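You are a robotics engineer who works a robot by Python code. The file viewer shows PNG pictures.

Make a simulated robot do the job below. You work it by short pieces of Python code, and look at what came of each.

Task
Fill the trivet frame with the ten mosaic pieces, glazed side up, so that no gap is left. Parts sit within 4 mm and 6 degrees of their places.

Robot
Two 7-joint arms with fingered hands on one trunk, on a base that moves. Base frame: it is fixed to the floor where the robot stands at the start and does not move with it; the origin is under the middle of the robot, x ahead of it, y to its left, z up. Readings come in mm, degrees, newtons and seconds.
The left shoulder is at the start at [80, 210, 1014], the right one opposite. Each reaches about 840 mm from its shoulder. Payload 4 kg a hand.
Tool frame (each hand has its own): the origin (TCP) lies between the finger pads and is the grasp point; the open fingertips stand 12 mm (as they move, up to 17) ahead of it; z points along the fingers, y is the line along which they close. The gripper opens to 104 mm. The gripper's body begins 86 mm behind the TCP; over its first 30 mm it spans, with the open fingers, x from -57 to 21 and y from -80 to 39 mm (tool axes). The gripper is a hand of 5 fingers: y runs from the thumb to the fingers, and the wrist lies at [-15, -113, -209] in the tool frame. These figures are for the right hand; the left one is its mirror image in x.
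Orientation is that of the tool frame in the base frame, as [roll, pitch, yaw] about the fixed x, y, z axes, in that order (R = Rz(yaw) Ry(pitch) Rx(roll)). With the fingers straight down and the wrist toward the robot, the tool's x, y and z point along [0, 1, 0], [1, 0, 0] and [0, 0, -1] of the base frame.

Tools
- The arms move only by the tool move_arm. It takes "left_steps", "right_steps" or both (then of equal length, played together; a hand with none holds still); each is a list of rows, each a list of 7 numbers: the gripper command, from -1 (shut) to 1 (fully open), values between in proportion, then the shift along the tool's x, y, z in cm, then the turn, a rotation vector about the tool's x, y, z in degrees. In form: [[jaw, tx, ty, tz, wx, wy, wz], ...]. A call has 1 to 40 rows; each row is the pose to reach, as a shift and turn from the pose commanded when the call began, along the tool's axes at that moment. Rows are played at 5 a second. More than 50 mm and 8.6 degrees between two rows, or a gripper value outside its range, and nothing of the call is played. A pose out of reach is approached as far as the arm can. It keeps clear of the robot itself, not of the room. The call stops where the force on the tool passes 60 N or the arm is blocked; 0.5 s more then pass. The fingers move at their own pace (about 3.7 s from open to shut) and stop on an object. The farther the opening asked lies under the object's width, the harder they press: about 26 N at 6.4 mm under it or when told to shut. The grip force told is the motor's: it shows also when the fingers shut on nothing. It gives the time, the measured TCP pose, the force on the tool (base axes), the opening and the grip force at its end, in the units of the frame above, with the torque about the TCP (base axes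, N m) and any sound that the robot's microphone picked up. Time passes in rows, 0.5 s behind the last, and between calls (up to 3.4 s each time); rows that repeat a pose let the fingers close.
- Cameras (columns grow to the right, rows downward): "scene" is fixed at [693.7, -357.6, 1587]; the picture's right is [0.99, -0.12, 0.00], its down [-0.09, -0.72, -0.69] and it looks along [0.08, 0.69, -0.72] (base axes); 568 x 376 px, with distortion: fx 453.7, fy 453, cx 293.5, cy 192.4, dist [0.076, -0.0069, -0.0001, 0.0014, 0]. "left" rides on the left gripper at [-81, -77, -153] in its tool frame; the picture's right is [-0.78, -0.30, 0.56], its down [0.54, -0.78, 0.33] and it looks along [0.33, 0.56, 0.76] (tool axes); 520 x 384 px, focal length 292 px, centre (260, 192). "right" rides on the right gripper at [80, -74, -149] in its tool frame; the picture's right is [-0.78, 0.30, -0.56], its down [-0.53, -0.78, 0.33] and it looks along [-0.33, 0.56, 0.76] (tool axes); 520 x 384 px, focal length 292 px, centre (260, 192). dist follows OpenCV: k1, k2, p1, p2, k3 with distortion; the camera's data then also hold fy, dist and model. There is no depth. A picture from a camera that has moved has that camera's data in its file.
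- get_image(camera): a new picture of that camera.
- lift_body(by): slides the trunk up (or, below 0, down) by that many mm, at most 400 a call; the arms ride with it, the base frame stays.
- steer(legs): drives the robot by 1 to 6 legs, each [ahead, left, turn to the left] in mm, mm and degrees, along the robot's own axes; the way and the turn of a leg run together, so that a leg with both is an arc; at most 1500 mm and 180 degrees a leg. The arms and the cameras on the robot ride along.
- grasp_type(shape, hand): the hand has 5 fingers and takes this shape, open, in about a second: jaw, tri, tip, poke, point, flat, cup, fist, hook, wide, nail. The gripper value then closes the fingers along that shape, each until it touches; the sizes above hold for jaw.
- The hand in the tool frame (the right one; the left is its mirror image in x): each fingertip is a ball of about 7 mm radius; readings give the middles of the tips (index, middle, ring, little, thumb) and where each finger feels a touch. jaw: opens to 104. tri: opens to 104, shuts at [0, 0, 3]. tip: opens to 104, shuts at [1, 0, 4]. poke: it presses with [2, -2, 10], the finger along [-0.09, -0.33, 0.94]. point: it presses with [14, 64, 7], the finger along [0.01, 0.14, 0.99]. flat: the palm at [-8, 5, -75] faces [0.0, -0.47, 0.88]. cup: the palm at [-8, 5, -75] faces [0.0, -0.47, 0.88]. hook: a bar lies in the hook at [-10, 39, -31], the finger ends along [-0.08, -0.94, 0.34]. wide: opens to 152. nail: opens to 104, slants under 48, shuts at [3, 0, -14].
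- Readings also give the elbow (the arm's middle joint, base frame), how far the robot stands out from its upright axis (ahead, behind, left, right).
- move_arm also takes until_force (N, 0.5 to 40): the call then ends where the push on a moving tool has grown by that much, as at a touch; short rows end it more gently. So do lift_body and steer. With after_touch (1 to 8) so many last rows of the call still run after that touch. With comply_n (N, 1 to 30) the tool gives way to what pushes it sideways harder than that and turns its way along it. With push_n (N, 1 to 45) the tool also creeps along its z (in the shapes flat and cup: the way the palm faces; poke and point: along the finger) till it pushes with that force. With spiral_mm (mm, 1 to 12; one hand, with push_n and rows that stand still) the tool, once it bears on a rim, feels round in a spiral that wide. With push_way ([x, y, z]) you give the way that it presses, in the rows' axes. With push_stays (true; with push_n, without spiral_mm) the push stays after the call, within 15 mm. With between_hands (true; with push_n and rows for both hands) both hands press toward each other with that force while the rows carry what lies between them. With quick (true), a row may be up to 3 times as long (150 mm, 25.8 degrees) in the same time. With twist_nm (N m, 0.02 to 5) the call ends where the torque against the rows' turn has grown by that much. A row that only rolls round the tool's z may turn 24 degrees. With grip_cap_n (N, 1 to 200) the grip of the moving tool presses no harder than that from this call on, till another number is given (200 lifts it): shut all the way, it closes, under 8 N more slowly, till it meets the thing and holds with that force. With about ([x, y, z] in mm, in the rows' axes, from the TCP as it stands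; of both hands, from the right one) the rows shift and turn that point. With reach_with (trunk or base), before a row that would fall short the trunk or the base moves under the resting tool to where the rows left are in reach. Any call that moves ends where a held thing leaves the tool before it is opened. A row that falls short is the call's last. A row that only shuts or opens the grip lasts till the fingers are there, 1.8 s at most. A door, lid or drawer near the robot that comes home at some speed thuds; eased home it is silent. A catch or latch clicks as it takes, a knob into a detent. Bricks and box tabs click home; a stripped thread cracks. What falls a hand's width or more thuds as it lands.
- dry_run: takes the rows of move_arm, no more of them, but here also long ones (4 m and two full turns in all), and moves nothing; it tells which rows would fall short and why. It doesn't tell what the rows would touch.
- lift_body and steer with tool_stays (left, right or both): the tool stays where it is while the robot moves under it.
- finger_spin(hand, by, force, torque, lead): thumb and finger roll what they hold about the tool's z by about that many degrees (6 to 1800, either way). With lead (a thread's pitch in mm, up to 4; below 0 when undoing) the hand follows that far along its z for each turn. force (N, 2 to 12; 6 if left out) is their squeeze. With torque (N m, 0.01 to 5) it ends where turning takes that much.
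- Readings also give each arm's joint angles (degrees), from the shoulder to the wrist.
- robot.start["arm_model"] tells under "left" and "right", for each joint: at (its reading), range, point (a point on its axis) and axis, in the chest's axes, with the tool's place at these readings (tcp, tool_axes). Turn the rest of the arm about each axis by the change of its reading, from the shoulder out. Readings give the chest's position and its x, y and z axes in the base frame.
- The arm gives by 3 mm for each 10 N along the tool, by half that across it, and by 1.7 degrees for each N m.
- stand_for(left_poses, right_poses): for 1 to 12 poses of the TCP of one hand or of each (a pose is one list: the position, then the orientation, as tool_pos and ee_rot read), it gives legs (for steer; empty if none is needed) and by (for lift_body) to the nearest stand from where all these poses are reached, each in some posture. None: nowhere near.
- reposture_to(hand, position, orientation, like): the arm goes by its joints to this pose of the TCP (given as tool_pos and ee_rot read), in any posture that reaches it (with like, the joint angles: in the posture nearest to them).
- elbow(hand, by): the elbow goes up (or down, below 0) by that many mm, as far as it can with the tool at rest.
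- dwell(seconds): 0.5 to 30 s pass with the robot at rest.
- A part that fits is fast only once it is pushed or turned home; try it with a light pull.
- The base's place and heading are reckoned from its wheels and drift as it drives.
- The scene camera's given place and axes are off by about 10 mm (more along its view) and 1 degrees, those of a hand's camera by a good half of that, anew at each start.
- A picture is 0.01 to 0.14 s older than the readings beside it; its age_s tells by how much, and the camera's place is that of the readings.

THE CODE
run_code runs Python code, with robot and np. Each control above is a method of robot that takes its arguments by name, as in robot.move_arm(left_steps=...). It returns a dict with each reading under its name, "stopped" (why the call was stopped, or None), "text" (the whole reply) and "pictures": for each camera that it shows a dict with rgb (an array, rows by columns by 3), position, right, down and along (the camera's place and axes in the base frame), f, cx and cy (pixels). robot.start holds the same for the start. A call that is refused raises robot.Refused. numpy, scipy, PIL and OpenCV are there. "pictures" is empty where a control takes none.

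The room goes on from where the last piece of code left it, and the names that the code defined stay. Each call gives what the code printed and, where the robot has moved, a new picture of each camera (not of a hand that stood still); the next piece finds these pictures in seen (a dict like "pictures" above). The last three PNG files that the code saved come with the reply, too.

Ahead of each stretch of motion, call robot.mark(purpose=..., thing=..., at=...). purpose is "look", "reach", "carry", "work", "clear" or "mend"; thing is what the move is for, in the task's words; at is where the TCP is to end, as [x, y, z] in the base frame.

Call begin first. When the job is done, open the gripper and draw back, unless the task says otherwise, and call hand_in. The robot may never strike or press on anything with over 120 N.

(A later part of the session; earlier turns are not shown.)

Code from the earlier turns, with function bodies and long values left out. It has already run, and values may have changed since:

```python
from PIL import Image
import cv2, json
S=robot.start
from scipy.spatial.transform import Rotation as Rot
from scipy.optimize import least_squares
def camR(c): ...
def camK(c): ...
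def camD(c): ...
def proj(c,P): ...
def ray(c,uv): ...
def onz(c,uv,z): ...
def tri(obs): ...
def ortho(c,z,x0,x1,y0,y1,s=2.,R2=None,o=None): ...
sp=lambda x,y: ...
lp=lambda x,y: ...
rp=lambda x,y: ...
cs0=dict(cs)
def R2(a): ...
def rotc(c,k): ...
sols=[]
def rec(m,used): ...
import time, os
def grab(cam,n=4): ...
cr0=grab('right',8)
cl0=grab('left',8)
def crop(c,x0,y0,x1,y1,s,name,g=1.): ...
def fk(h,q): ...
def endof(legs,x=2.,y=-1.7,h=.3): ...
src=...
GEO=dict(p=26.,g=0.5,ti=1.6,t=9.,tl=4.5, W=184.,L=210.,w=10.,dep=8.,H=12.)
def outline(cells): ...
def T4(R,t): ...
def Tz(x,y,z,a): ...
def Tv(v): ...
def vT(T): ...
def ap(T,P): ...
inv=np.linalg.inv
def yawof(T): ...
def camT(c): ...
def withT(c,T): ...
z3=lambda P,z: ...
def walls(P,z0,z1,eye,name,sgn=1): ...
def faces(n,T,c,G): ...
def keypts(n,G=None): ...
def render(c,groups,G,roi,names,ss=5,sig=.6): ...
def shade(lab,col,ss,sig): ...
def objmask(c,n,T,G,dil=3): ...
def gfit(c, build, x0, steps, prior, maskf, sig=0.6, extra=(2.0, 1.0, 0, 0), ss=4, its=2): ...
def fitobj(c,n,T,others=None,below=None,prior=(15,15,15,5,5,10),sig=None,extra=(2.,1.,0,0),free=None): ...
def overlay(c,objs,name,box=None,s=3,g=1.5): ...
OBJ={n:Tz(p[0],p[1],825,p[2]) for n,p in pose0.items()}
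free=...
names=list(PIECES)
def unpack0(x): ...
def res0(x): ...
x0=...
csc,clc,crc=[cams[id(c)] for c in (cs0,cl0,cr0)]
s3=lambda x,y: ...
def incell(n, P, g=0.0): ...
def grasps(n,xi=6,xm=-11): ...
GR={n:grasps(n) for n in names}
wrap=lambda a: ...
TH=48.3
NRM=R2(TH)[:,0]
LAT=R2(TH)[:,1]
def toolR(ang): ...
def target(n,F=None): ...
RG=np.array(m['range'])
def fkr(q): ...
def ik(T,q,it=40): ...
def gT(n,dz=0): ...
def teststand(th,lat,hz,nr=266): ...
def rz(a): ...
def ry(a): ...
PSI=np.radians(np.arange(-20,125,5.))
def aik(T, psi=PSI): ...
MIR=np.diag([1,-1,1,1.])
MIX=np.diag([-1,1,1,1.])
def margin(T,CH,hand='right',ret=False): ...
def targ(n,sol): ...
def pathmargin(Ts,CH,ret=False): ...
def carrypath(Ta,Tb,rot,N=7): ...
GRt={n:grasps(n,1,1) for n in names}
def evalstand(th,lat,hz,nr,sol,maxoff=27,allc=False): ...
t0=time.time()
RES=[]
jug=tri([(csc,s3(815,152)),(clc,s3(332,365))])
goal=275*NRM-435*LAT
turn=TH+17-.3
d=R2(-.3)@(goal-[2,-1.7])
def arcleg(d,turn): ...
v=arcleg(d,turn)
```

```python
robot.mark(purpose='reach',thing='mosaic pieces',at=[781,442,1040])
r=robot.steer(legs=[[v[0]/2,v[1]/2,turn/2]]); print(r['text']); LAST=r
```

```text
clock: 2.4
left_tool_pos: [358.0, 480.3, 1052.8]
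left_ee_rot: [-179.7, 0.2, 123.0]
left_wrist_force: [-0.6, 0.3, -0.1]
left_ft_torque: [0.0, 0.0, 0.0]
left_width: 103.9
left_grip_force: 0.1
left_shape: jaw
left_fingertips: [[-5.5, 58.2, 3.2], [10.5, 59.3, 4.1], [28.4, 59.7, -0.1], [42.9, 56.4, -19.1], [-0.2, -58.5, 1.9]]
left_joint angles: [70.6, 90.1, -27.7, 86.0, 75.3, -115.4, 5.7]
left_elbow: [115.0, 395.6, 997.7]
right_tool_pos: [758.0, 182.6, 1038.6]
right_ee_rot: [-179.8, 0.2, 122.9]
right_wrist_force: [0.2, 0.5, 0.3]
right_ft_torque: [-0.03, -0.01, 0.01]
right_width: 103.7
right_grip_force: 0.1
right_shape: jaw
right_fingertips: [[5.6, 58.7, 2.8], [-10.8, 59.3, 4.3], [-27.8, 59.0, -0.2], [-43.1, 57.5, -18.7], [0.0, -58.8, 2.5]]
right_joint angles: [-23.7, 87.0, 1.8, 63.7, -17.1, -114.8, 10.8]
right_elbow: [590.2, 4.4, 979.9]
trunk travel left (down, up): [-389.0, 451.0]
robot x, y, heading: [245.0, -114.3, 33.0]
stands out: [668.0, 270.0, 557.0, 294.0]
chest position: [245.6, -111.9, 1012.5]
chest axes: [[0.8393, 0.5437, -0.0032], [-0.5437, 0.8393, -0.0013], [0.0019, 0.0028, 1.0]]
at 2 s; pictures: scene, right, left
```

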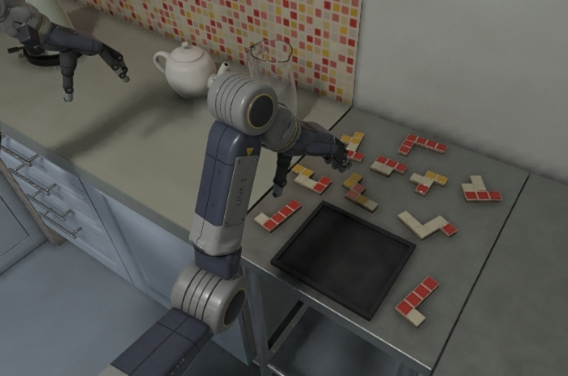

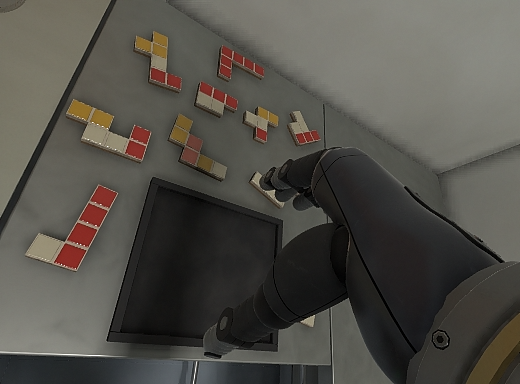

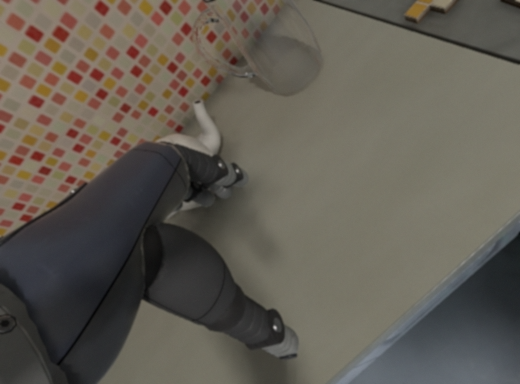

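```python
def toolT(r,h='right'): return T4(Rot.from_euler('xyz',r[h+'_ee_rot'],degrees=True).as_matrix(),r[h+'_tool_pos'])
c1=grab('right',4); c1['sig']=.35
print(vT(inv(toolT(LAST))@camT(c1)),vT(inv(toolT(S))@camT(cr0)))
def polymask(P,s=1):
    m=np.zeros((384,520),np.uint8); cv2.fillPoly(m,[np.round(np.array(P)/s).astype(np.int32)],1); return m>0
HM_jaw=polymask([(600,1080),(600,990),(660,910),(800,790),(830,730),(930,670),(960,650),(870,640),(770,570),(770,510),(860,465),(1000,430),(1100,450),(1240,560),(1500,770),(1560,780),(1560,1152),(1180,1152),(1040,920),(900,980),(780,1040)],3)
c1['hand']=HM_jaw; cr0['hand']=HM_jaw
dR=inv(camT(cr0))@camT(crc)
c1c=withT(c1,camT(c1)@dR)
F1={n:fitobj(c1c,n,OBJ[n],extra=(4,2,1,0,0)) for n in 'ABCDEFGH'}
F1['frame']=fitobj(c1c,'frame',OBJ['frame'],extra=(4,2,1,0,0))
for n,r in F1.items(): print(n,r['x'],r['sd'],r['rms'])
overlay(c1c,{n:r['T'] for n,r in F1.items()},'a.png',(0,10,340,370),4)
crop(c1,10,90,170,280,7,'b.png',1.5)
```

```text
[  80.22  -74.89 -149.72  -38.49   38.61  143.69] [  80.59  -74.56 -147.05  -38.5    38.57  143.62]
A [-9.63  4.5  -2.3  -2.15 -0.25  0.84] [0.05 0.03 0.19 0.35 0.17 0.07] 10.89188389031699
B [-8.27  8.78 -1.61  0.38 -1.44  1.12] [0.18 0.07 0.25 0.27 0.34 0.17] 10.50165453837368
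C [ 1.97 10.96 -6.93  0.06 -2.78  1.75] [0.31 0.12 0.32 0.35 0.26 0.16] 8.664236026526762
D [-10.33  14.91   4.71   1.12  -0.96   1.35] [0.3  0.16 0.24 0.3  0.37 0.26] 7.848310053636397
E [-13.31  13.27   6.71   0.44  -0.57   0.31] [0.24 0.17 0.26 0.33 0.49 0.32] 8.298814410992325
F [-11.4    8.62   3.82   1.79  -0.24   2.09] [0.43 0.21 0.49 0.55 0.68 0.44] 8.808406249456983
G [  7.42   3.76 -12.94   0.33  -2.87   1.17] [0.31 0.21 0.34 0.55 0.44 0.37] 9.06188790353283
H [-14.94   2.49   1.6    0.21  -1.03   1.03] [0.35 0.21 0.28 0.46 0.4  0.44] 8.016742442043801
frame [-8.3   6.05 -1.46  1.64 -3.53  1.88] [0.11 0.09 0.29 0.12 0.21 0.05] 10.839902140208654
at 2 s; pictures: a.png, b.png
```

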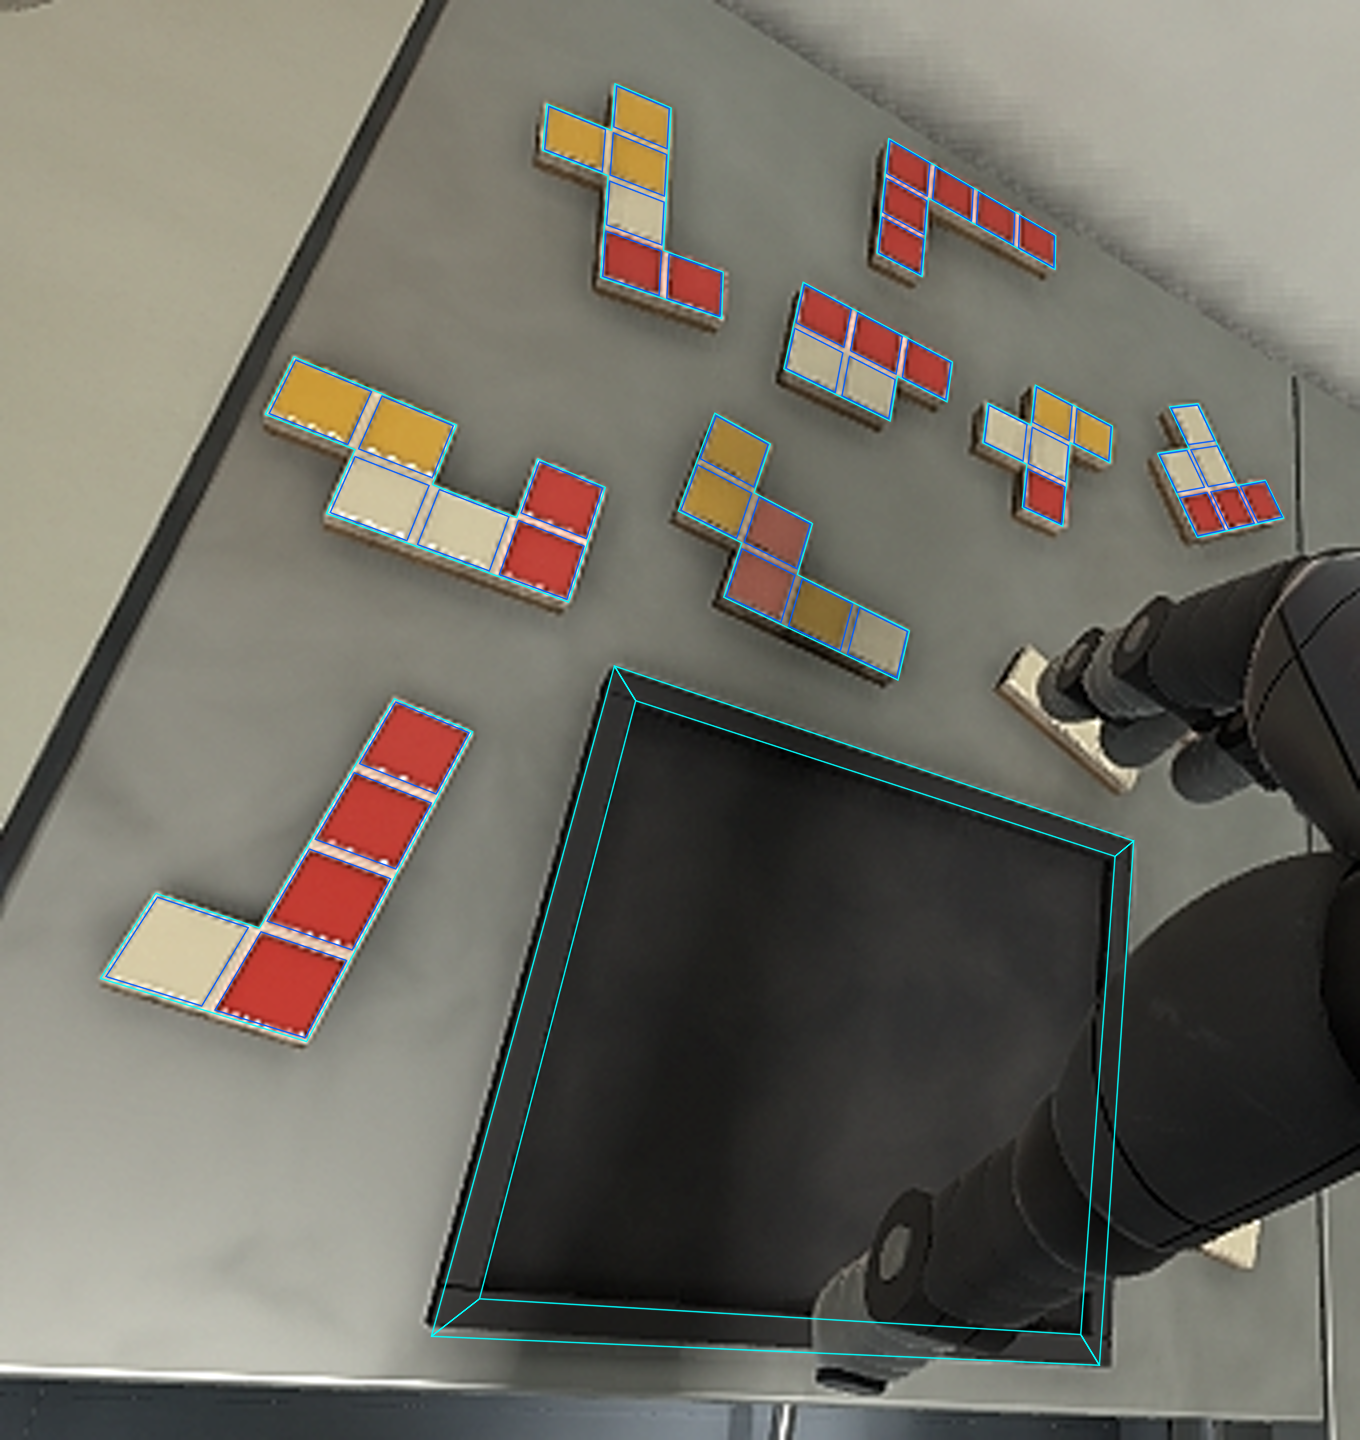

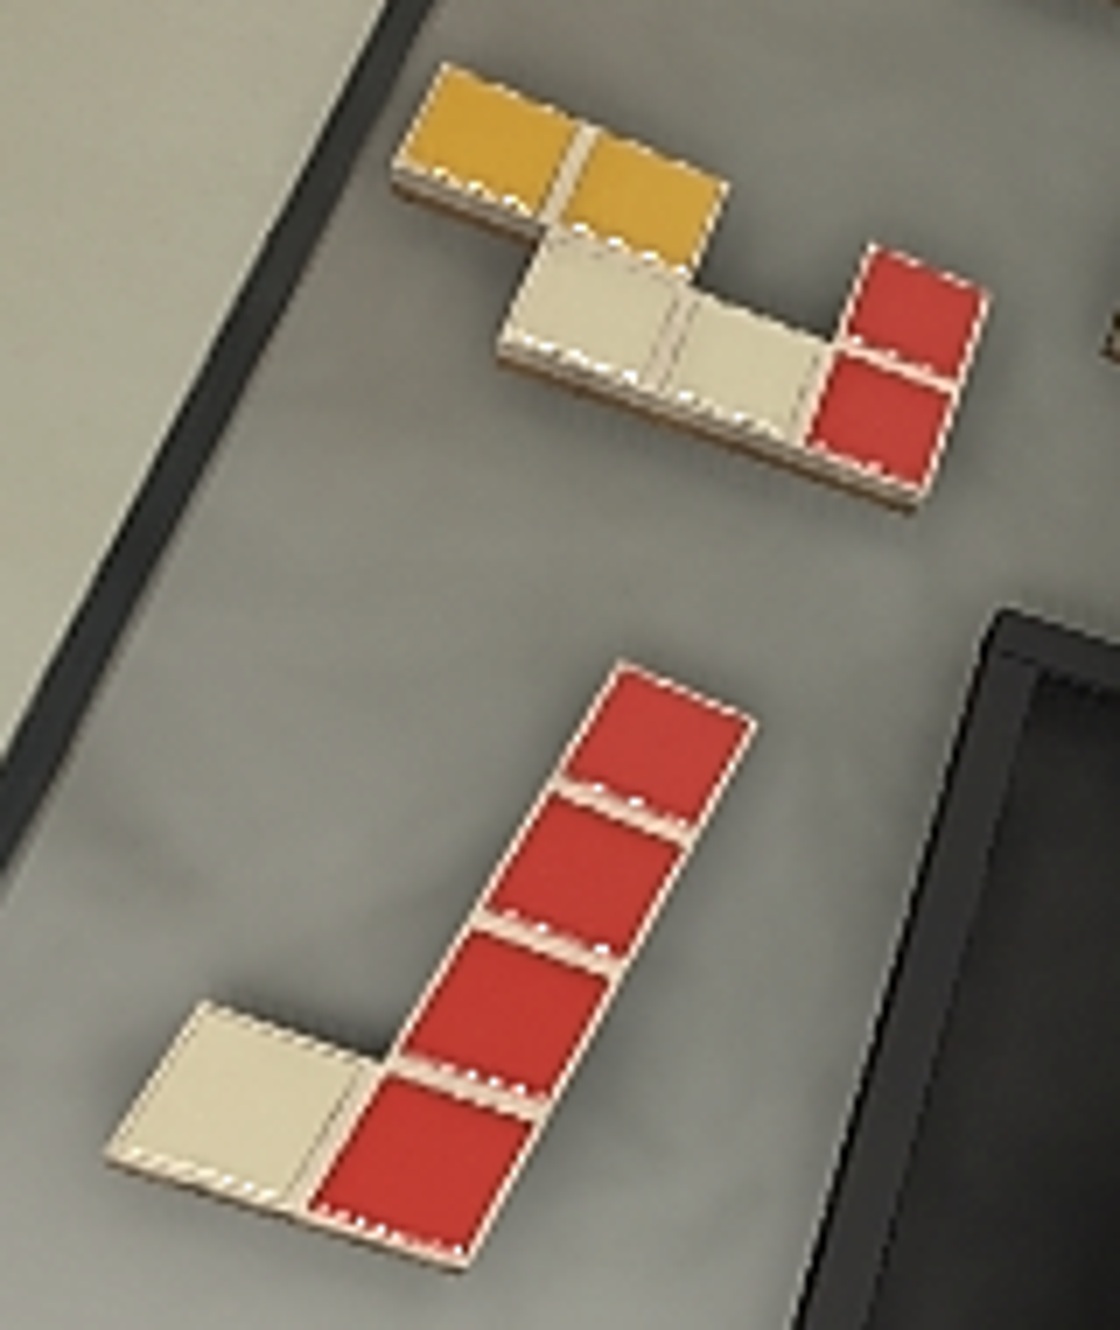

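```python
print(vT(inv(toolT(LAST))@camT(seen['right'])), LAST['pictures'].keys())
F0r={'J':fitobj(crc,'J',OBJ['J'])}
F0l={n:fitobj(clc,n,OBJ[n]) for n in 'ABCDEF'}
FS={n:fitobj(csc,n,OBJ[n]) for n in names}
def res1(x):
    xx=x[:-3]; cams,z,p,O,FP,zf=unpack0(xx); G=dict(GEO,p=p); r=[]
    for c,F in ((cs0,FS),(cl0,F0l),(cr0,F0r)):
        for n in F: r.append((proj(cams[id(c)],ap(O[n],keypts(n,G)))-F[n]['uv']).ravel()/.25)
    B=Tz(245+x[-3],-114+x[-2],0,x[-1])@Tz(-245,114,0,0)
    cc=withT(c1,B@camT(c1)@Tv(x[12:18]))
    for n in 'ABCDEFGH': r.append((proj(cc,ap(O[n],keypts(n,G)))-F1[n]['uv']).ravel()/.25)
    for P,ob in zip(FP,free):
        for c,uv in ob: r.append((proj(cams[id(c)],[*P,zf])-uv)/.8)
    r+= [x[:6]/[7,7,12,.7,.7,.7],x[6:12]/[4,4,6,.5,.5,.5],x[12:18]/[4,4,6,.5,.5,.5],x[-3:]/[5,5,.7]]
    return np.concatenate(r)
r=least_squares(res1,np.r_[x0,0,0,0]); cams,z,p,O,FP,zf=unpack0(r.x[:-3])
print(r.cost,len(r.fun),r.x[:18].reshape(3,6),z,p,zf,r.x[-3:],np.sqrt(np.diag(inv(r.jac.T@r.jac)))[18:23])
csc,clc,crc=[cams[id(c)] for c in (cs0,cl0,cr0)]; dR=Tv(r.x[12:18]); XB=r.x.copy()
c1c=withT(c1,camT(c1)@dR)
E2=onz(c1c,[(0,352),(331,364.5),(324,104)],z-9);print('edges in odometry frame',E2[:,:2]@NRM,E2[:,:2]@LAT)
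```

```text
[  80.22  -74.89 -149.72  -38.49   38.61  143.69] dict_keys([])
61.68606556840419 327 [[-3.32 14.66  2.75 -0.39 -0.8   0.66]
 [-1.8  -1.95  6.36  0.05  0.92  0.22]
 [ 1.09 -2.23 -7.94  0.85  0.46 -0.83]] 821.0086493494775 25.335946070931218 825.2965148068886 [-1.07  6.29 -0.86] [5.65 0.28 4.21 3.08 0.34]
edges in odometry frame [ 560.67  569.01 1130.56] [-322.92 -752.57 -745.23]
at 2 s; pictures: none, as the robot has not moved
```

```python
x_,y_,h_=LAST['robot x, y, heading']
goal=272*NRM-428*LAT; turn=TH+17-h_; v=arcleg(R2(-h_)@(goal-[x_,y_]),turn); print(v,turn)
r=robot.steer(legs=[[v[0],v[1],turn]]); print(r['stopped'],r['robot x, y, heading'],r['right_tool_pos'])
if not r['stopped']:
    r=robot.lift_body(by=160,tool_stays='right'); print(r['text'])
LAST=r
```

```text
[ 194.39 -174.2 ] 32.3
None [497.8, -82.2, 65.9] [766.3, 442.6, 1039.0]
clock: 7.6
left_tool_pos: [270.4, 478.5, 1210.5]
left_ee_rot: [-179.9, 0.0, 155.7]
left_wrist_force: [-0.5, 0.2, -1.0]
left_ft_torque: [0.03, 0.01, -0.01]
left_width: 103.9
left_grip_force: 0.1
left_shape: jaw
left_fingertips: [[-5.5, 58.2, 3.2], [10.5, 59.3, 4.1], [28.4, 59.7, -0.1], [42.9, 56.4, -19.1], [-0.2, -58.5, 1.9]]
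left_joint angles: [70.7, 90.1, -27.8, 86.1, 75.5, -115.3, 5.8]
left_elbow: [114.1, 274.9, 1156.4]
right_tool_pos: [766.1, 442.6, 1038.8]
right_ee_rot: [-179.9, 0.2, 155.7]
right_wrist_force: [0.7, 0.3, 0.1]
right_ft_torque: [-0.01, 0.01, 0.01]
right_width: 103.7
right_grip_force: 0.0
right_shape: jaw
right_fingertips: [[5.6, 58.7, 2.8], [-10.8, 59.3, 4.3], [-27.8, 59.0, -0.2], [-43.1, 57.5, -18.7], [0.0, -58.8, 2.5]]
right_joint angles: [-24.3, 60.2, 2.6, 79.6, -16.0, -104.2, 13.3]
right_elbow: [717.9, 152.1, 1008.8]
trunk travel left (down, up): [-549.0, 291.0]
robot x, y, heading: [497.9, -82.2, 66.0]
stands out: [668.0, 270.0, 558.0, 293.0]
chest position: [495.2, -78.8, 1172.1]
chest axes: [[0.4123, 0.9111, -0.0025], [-0.9111, 0.4123, -0.0016], [-0.0004, 0.0029, 1.0]]
at 8 s; pictures: scene, right, left
```

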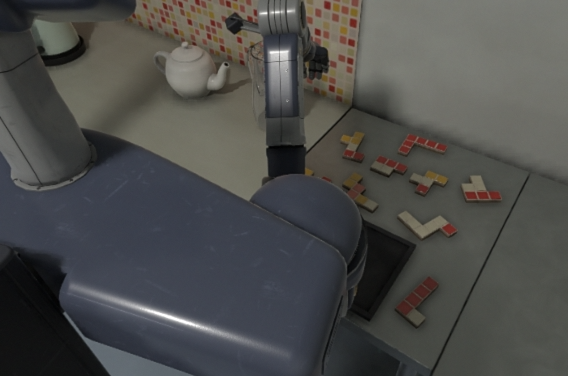

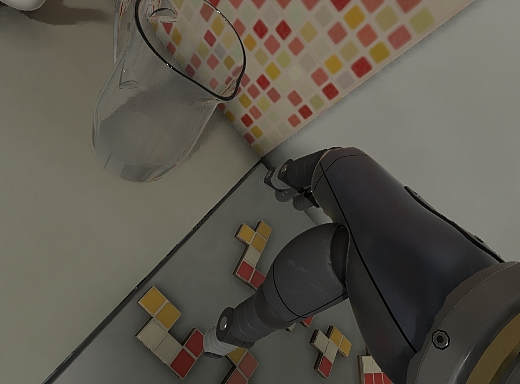

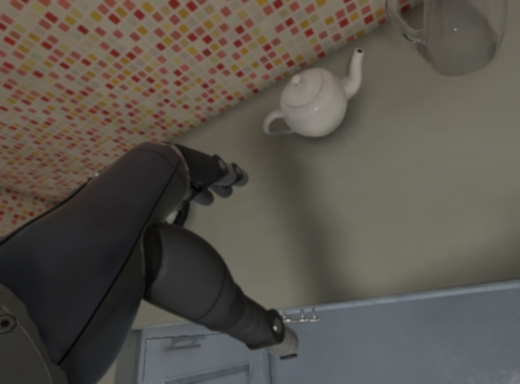

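```python
c2=grab('right',4); c2['sig']=.35; c2['hand']=HM_jaw
print(vT(inv(toolT(LAST))@camT(c2)))
B1=Tz(245+XB[-3],-114+XB[-2],0,XB[-1])@Tz(-245,114,0,0)
GEO['p']=25.3
OBJ={n:inv(B1)@O[n] for n in names}
fc=FP[:4].mean(0); OBJ['frame']=inv(B1)@Tz(*fc,zf,48.3)
c2c=withT(c2,camT(c2)@dR)
overlay(c2c,OBJ,'a.png',(100,184,420,384),4)
from scipy.interpolate import PchipInterpolator, BSpline
def yawtool(T): return np.degrees(np.arctan2(T[1,1],T[0,1]))
def rowsfor(T0,Ts,jaws):
    rows=[]
    for T,j in zip(Ts,jaws):
        v=vT(inv(T0)@T); rows.append([float(np.clip(j,-1,1)),*(v[:3]/10).tolist(),*v[3:].tolist()])
    return rows
def path(T0,T1,via=(),rot=None,vmax=36.,wmax=8.,rs=(0,1)):
    P=np.array([T0[:3,3],*via,T1[:3,3]],float); k=min(2,len(P)-1)
    kn=np.r_[np.zeros(k),np.linspace(0,1,len(P)-k+1),np.ones(k)]
    u=np.linspace(0,1,600); X=BSpline(kn,P,k)(u)
    if rot is None: rot=wrap(yawtool(T1)-yawtool(T0))
    Rz_=lambda a:Rot.from_euler('z',a,degrees=True).as_matrix()
    rv=Rot.from_matrix((Rz_(rot)@T0[:3,:3]).T@T1[:3,:3]).as_rotvec()
    ds=np.linalg.norm(np.diff(X,axis=0),axis=1); s=np.r_[0,np.cumsum(ds+1e-6)]; s/=s[-1]
    f=np.clip((s-rs[0])/(rs[1]-rs[0]),0,1); ang=np.hypot(rot,np.degrees(np.linalg.norm(rv)))
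    cost=np.r_[0,np.cumsum(np.maximum(ds/vmax,np.diff(f)*ang/wmax)+1e-9)]
    N=1
    while True:
        w=np.minimum(1,np.minimum(np.arange(N)+.7,np.arange(N)[::-1]+.5)/2.2)
        if w.sum()>=cost[-1]: break
        N+=1
    cc=np.cumsum(w)/w.sum()*cost[-1]; out=[]
    for c_ in cc:
        ff=np.interp(c_,cost,f); out.append(T4(Rz_(rot*ff)@T0[:3,:3]@Rot.from_rotvec(rv*ff).as_matrix(),[np.interp(c_,cost,X[:,i]) for i in range(3)]))
    return out
jawof=lambda w:w/52.-1
def brief(r):
    print('stopped',r['stopped'],'| pos',r['right_tool_pos'],r['right_ee_rot'],'F',r['right_wrist_force'],r['right_ft_torque'],'w',r['right_width'],'grip',r['right_grip_force'])
    print(' tips',r['right_fingertips'],'\n q',r['right_joint angles'],'elbow',r['right_elbow'],'chest',r['chest position'],{k:v for k,v in r.items() if k not in S})
def mv(Ts,jaws,T0=None,dry=False,**kw):
    global LAST
    if np.isscalar(jaws): jaws=[jaws]*len(Ts)
    rows=rowsfor(toolT(LAST) if T0 is None else T0,Ts,jaws)
    if dry: r=robot.dry_run(right_steps=rows); print(len(rows),r['text']); return r
    LAST=robot.move_arm(right_steps=rows,**kw); brief(LAST); print(' err',vT(inv(Ts[-1])@toolT(LAST))); return LAST
Tg=OBJ['E']@gT('E',55); print(vT(Tg))
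Ts=path(toolT(LAST),Tg,via=[[940,370,1010]]); mv(Ts,.3,dry=True)
```

```text
[  80.61  -73.54 -148.85  -38.51   38.49  143.64]
[986.68 405.33 876.01  61.44 169.19   0.  ]
11 every row is in reach
right fingertips at the last pose, as now bent (base frame): [[1019.0, 453.0, 873.0], [1033.0, 443.0, 872.0], [1046.0, 432.0, 876.0], [1056.0, 421.0, 895.0], [949.0, 359.0, 874.0]]
at 8 s; pictures: scene, a.png
```

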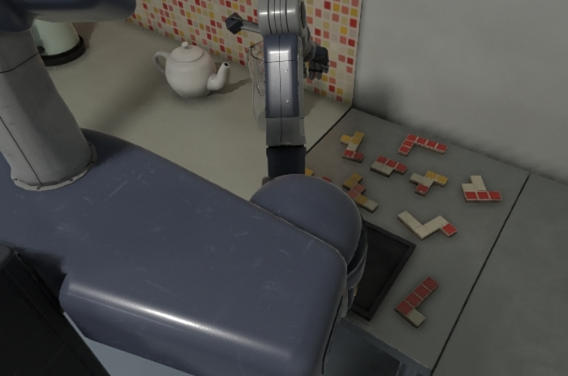

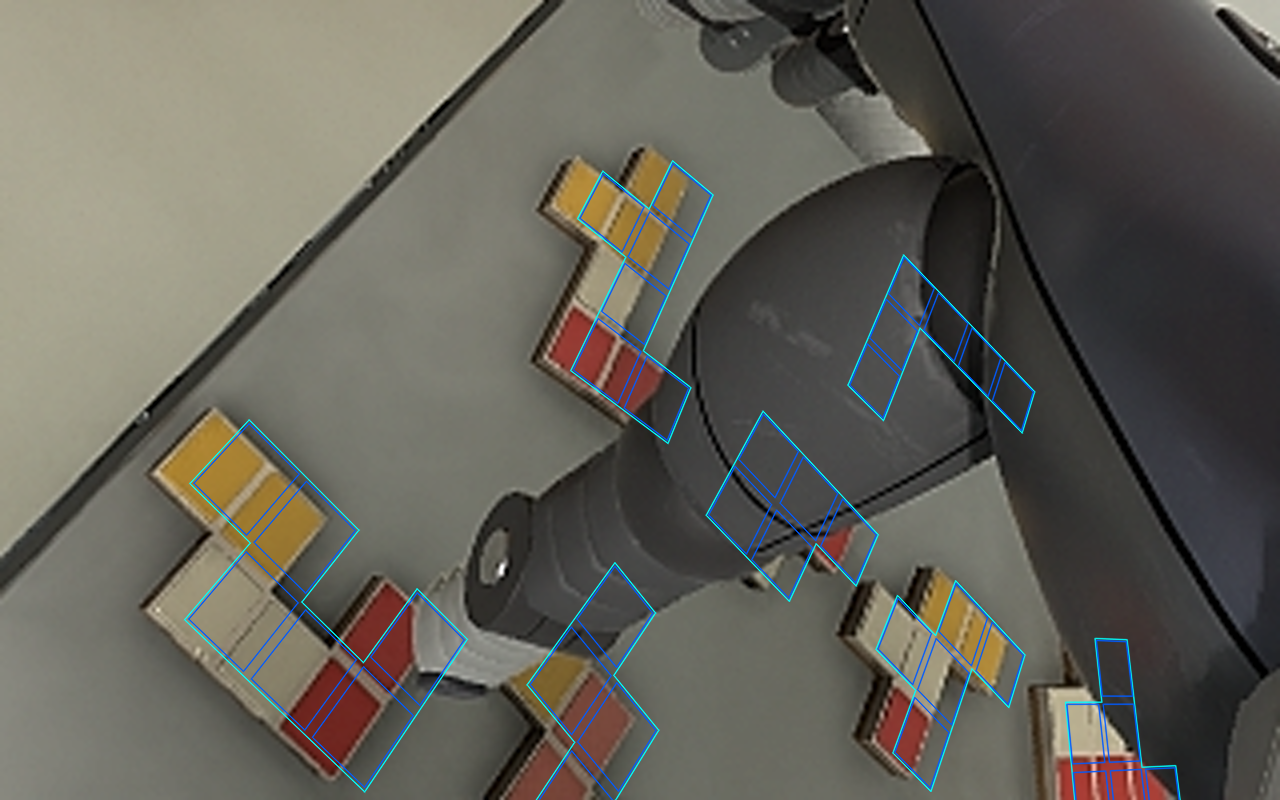

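```python
sh=onz(c2c,[(100+345/4,184+715/4)],821)[0]-OBJ['B'][:3,3]; print(sh)
F2={n:fitobj(c2c,n,Tz(sh[0],sh[1],0,0)@OBJ[n],extra=(3,2,1,0,0),prior=(15,15,15,2,2,5)) for n in 'BCG'}
ctr=Tz(950,400,0,0)
rr=least_squares(lambda x:np.concatenate([(proj(c2c,ap(ctr@Tz(*x)@inv(ctr)@OBJ[n],keypts(n)))-F2[n]['uv']).ravel() for n in F2]),np.zeros(4)); print(rr.x,np.abs(rr.fun).max())
B2=ctr@Tz(*rr.x)@inv(ctr); OBJ={n:B2@T for n,T in OBJ.items()}
T_c2=toolT(LAST); R_c2=LAST
assert np.abs(rr.fun).max()<2 and abs(rr.x[2])<12
Tg=OBJ['E']@gT('E',45); print(vT(Tg))
robot.mark(purpose='reach',thing='P-shaped mosaic piece',at=(OBJ['E']@gT('E',5))[:3,3].round().tolist())
LAST=robot.grasp_type(shape='tri',hand='right'); brief(LAST)
Ts=path(toolT(LAST),Tg,via=[[940,380,1010]]); mv(Ts,jawof(64))
```

```text
[-5.45  2.96 -0.01]
[-10.2    4.78  -0.9    0.48] 0.2133752982038004
[976.43 410.42 865.11  60.73 169.45   0.  ]
stopped None | pos [766.2, 442.6, 1039.3] [-180.0, 0.3, 155.7] F [0.0, 0.2, -0.1] [-0.02, -0.03, 0.0] w 102.3 grip 0.1
 tips [[7.9, 58.4, 3.5], [-9.3, 59.2, 4.1], [-25.3, -7.2, -51.1], [-36.0, -9.5, -54.9], [0.0, -58.8, 2.5]] 
 q [-24.3, 60.3, 2.6, 79.6, -16.0, -104.2, 13.2] elbow [717.9, 152.1, 1008.8] chest [495.2, -78.7, 1172.0] {}
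stopped None | pos [975.7, 408.2, 863.7] [-179.6, -0.2, 140.7] F [-0.2, 0.7, 0.4] [-0.02, 0.02, -0.01] w 64.3 grip 0.1
 tips [[8.9, 39.6, 3.9], [-8.3, 38.7, 3.9], [-24.7, -7.4, -55.2], [-35.7, -8.3, -62.2], [-0.2, -40.3, 3.0]] 
 q [-5.1, 42.3, 11.2, 71.9, -13.1, -77.1, 8.0] elbow [776.8, 80.0, 937.0] chest [495.0, -79.9, 1173.9] {"right joints allow a turn about the tool's z of": [90.0, -100.0]}
 err [-0.85 -2.17  1.41  0.4   0.2  -0.14]
at 12 s; pictures: scene, right
```

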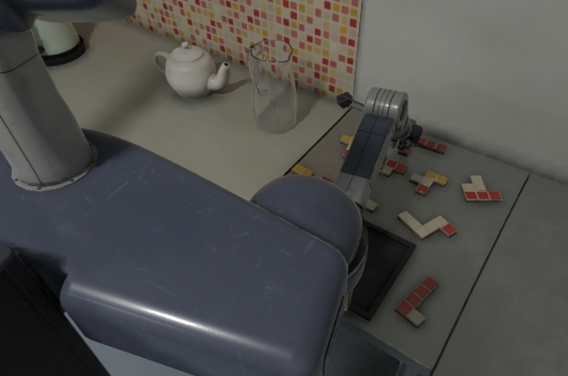

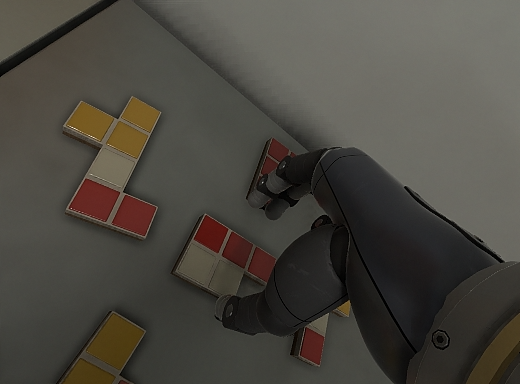

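```python
c3=grab('right',6); c3['sig']=.35; R_c3=LAST; CMD=Ts[-1]
print(vT(inv(toolT(LAST))@camT(c3)))
c3c=withT(c3,camT(c3)@dR)
crop(c3,50,80,200,250,7,'a.png',2.2)
crop(c3,160,120,360,384,5,'b.png',2.6)
print(proj(c3c,ap(toolT(LAST),LAST['right_fingertips'])), (proj(c3c,ap(toolT(LAST),LAST['right_fingertips']))-[160,120]+.5)*5)
print((proj(c3,ap(toolT(LAST),LAST['right_fingertips']))-[160,120]+.5)*5)
overlay(c3c,OBJ,'c.png',None,2,2)
```

```text
[  78.59  -73.99 -150.51  -38.51   38.38  143.57]
[[258.9  199.77]
 [276.26 213.27]
 [344.81 269.56]
 [369.65 279.29]
 [229.43 315.48]] [[ 497.01  401.34]
 [ 583.79  468.85]
 [ 926.54  750.32]
 [1050.73  798.96]
 [ 349.66  979.92]]
[[ 517.3   364.33]
 [ 608.13  433.44]
 [ 978.5   719.05]
 [1110.84  768.48]
 [ 374.57  965.09]]
at 12 s; pictures: a.png, b.png, c.png
```

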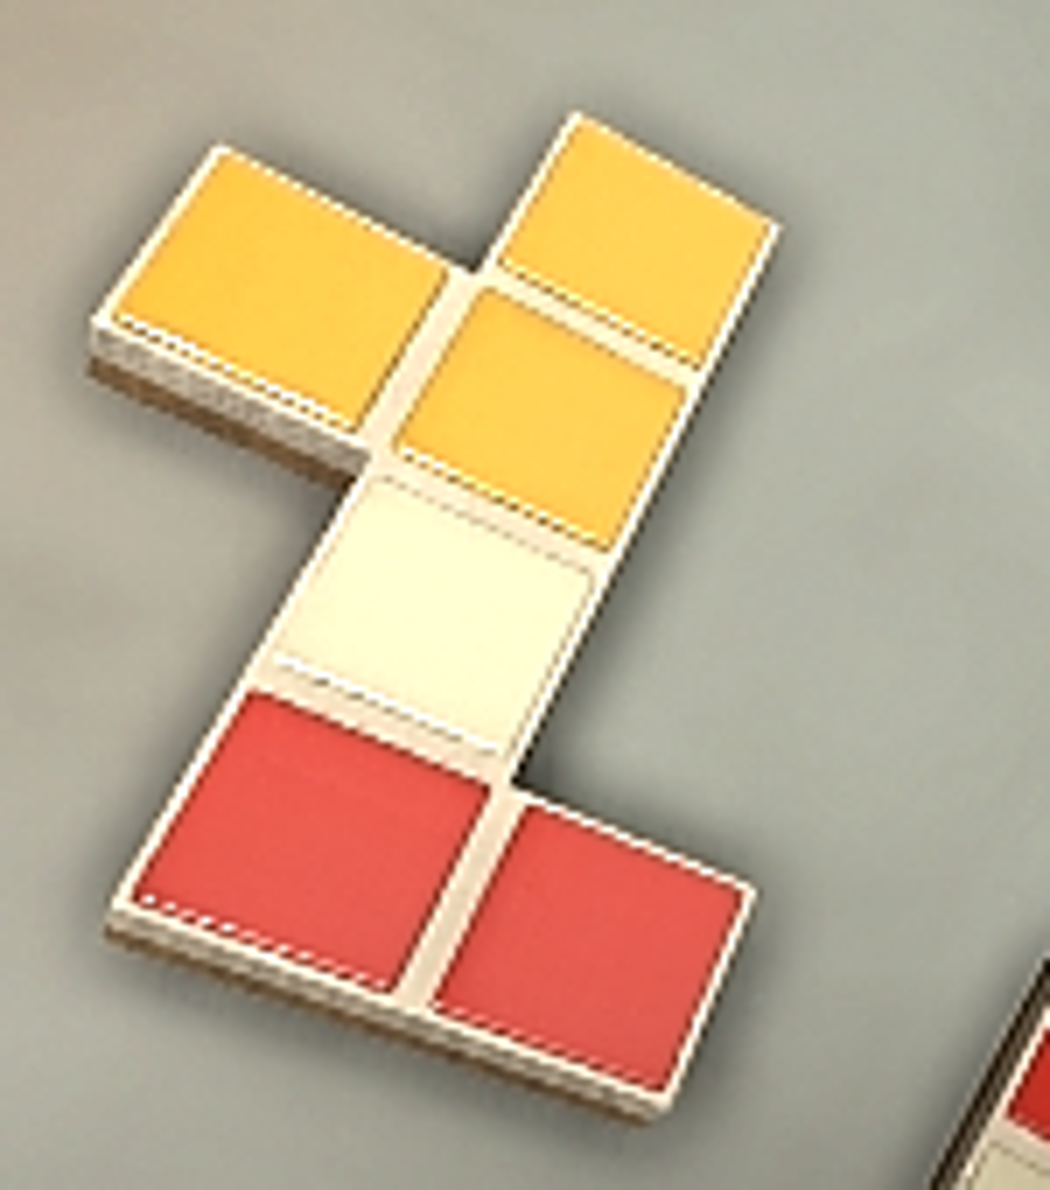

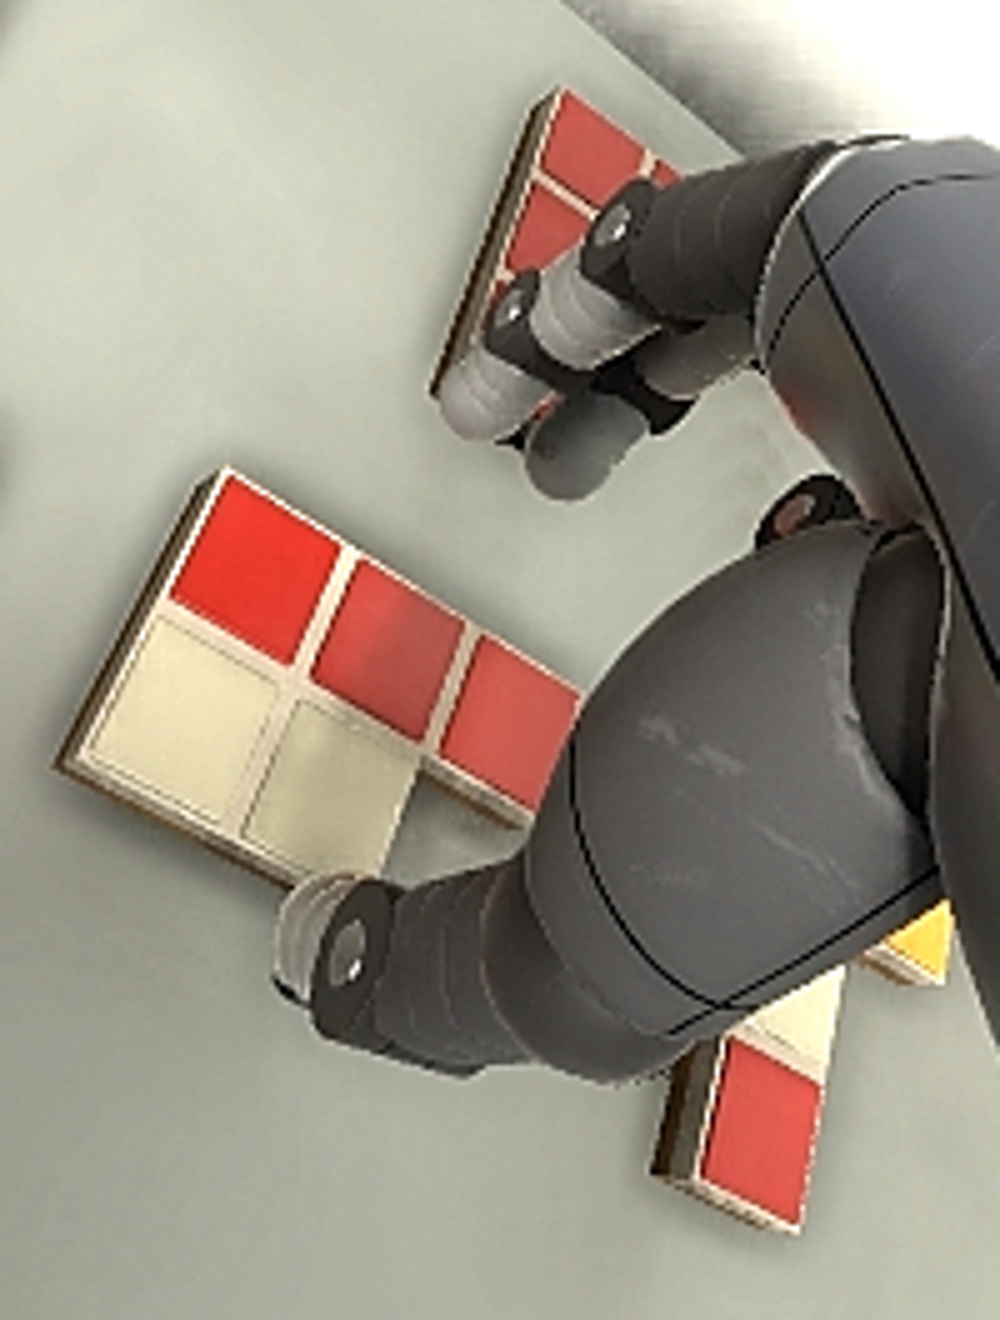

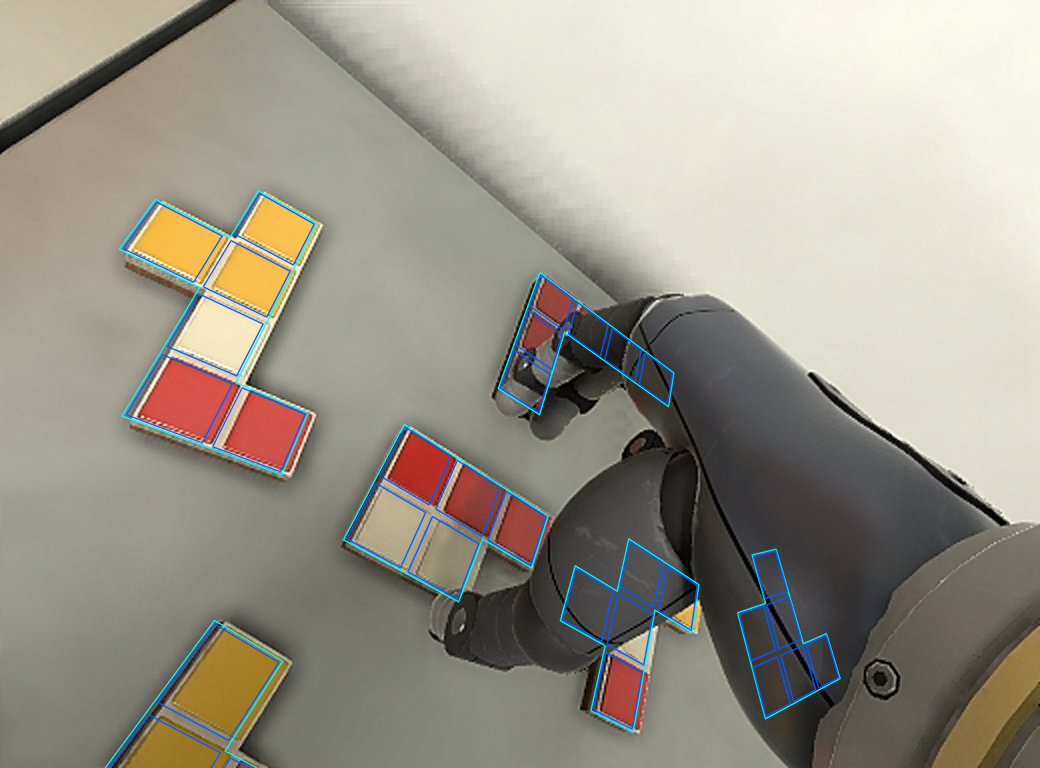

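```python
GEO.update(tr=.4,gl=0.)
_f=src[src.index('def faces'):src.index('def keypts')]
_f=_f.replace("f1=walls(P,-G['tl'],-G['t'],eye,n+'lo')","f1=walls(P+OUT[n][1]*G['gl'],-G['tl'],-G['t'],eye,n+'lo')").replace("SQ*(G['p']/2-G['ti']),0)","SQ*(G['p']/2-G['ti']),G['tr'])")
exec(_f)
def fixc(c): c['cx']=259.5; c['cy']=191.5; return c
for c in (cr0,cl0,c1,c2,c3): fixc(c)
BODY=polymask([(309,190),(313,165),(325,146),(355,145),(410,185),(500,257),(520,258),(520,384),(395,384),(348,306),(335,303),(300,332),(280,339),(262,331),(254,300),(264,288),(274,256),(290,238),(310,227),(315,214),(322,212)])
def handmask(r,c=None):
    # body mask plus capsules from the finger tips to the hand
    m=BODY.astype(np.uint8); tips=np.array(r['right_fingertips'])
    cam=withT(c3,HE); uv=proj(cam,tips)
    ii=lambda p:(int(round(p[0])),int(round(p[1])))
    for k,(dip,pip,base) in {0:([0,6,-17],[2,8,-38],(322,166)),1:([0,10,-16],[0,14,-38],(325,190))}.items():
        f=(59-tips[k,1])/20; a=proj(cam,tips[k]+np.array(dip)*[1,.3+.7*f,1]); b=proj(cam,tips[k]+np.array(pip)*[1,-.4+1.4*f,1])
        cv2.line(m,ii(uv[k]),ii(a),1,25); cv2.line(m,ii(a),ii(b),1,29); cv2.line(m,ii(b),base,1,36)
    a=uv[4]+[7,5]
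    cv2.line(m,ii(uv[4]),ii(a),1,38); cv2.line(m,ii(a),(275,312),1,48)
    return m>0
HE0=Tv([80,-74.2,-149,-38.5,38.5,143.63]); HE=HE0@dR
c3['hand']=handmask(LAST); c3c=withT(c3,camT(c3)@dR)
F3={n:fitobj(c3c,n,OBJ[n],extra=(3,2,1,0,0),prior=(15,15,15,2,2,5)) for n in 'CEFGD'}
for n,r in F3.items(): print(n,r['x'],r['sd'],r['rms'])
gk=['g','ti','t','tl','tr','gl']
def geofit(c,F,ns,keys=gk,steps=None,prior=None):
    def build(x):
        G=dict(GEO); 
        for i,k in enumerate(keys): G[k]=GEO[k]+x[i]
        o=len(keys); C=T4(np.eye(3),np.mean([F[n]['T'][:3,3] for n in ns],0)); D=C@Tv(x[o:o+6])@inv(C)
        return c,[{n:D@F[n]['T'] for n in ns}],G
    def mk(x,d):
        _,g,G=build(x); return np.any([objmask(c,n,T,G,d) for n,T in g[0].items()],0)
    r=gfit(c,build,np.zeros(len(keys)+6),[.25]*len(keys)+[.25,.25,.25,.3,.3,.3],(prior or [1,1,3,3,.5,1])+[3,3,3,1,1,1],mk,c['sig'],extra=(0,0,0),ss=6)
    print({k:round(GEO[k]+r['x'][i],2) for i,k in enumerate(keys)},r['x'][len(keys):],r['sd'][:len(keys)],r['rms']); return r
for ns in ('C','E','CEG'): r=geofit(c3c,F3,ns)
Image.fromarray(np.clip(np.concatenate([r['im']*r['m'][...,None],r['syn']*r['m'][...,None]],1)*2,0,255).astype(np.uint8)).resize((r['im'].shape[1]*6,r['im'].shape[0]*3),Image.BICUBIC).save('a.png')
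```

```text
C [-0.23 -2.73  1.3  -0.27 -0.08  0.37] [0.03 0.02 0.06 0.11 0.07 0.03] 8.594367063438757
E [-0.79 -2.32  2.4   1.04  0.21  0.42] [0.12 0.13 0.29 0.4  0.43 0.15] 9.551572767284307
F [ 1.22 -3.17 -1.81  1.61 -3.47  0.2 ] [0.07 0.08 0.27 0.36 0.31 0.12] 5.52156363468061
G [-2.23  4.91  9.56  2.06  2.13 -2.09] [0.12 0.25 0.31 0.35 0.31 0.21] 11.025047100652499
D [-0.68 -2.26  1.49  0.33  0.13 -0.06] [0.57 0.19 0.46 0.7  0.63 0.3 ] 9.295018243688357
{'g': np.float64(0.55), 'ti': np.float64(1.57), 't': np.float64(9.93), 'tl': np.float64(5.78), 'tr': np.float64(0.39), 'gl': np.float64(-0.17)} [ 0.27  0.37 -0.91  0.27  0.25  0.05] [0.02 0.02 0.25 0.14 0.06 0.07] 8.052705477325743
{'g': np.float64(0.57), 'ti': np.float64(1.54), 't': np.float64(10.48), 'tl': np.float64(6.1), 'tr': np.float64(0.32), 'gl': np.float64(0.15)} [ 0.74  0.13 -1.37  0.16 -0.65 -0.02] [0.1  0.09 0.88 0.93 0.23 0.24] 9.375122437923693
{'g': np.float64(0.62), 'ti': np.float64(1.58), 't': np.float64(10.19), 'tl': np.float64(5.8), 'tr': np.float64(0.28), 'gl': np.float64(0.06)} [ 0.03  0.09  0.14 -0.15 -0.08 -0.04] [0.02 0.02 0.26 0.19 0.06 0.1 ] 8.97771199208599
at 12 s; pictures: a.png
```

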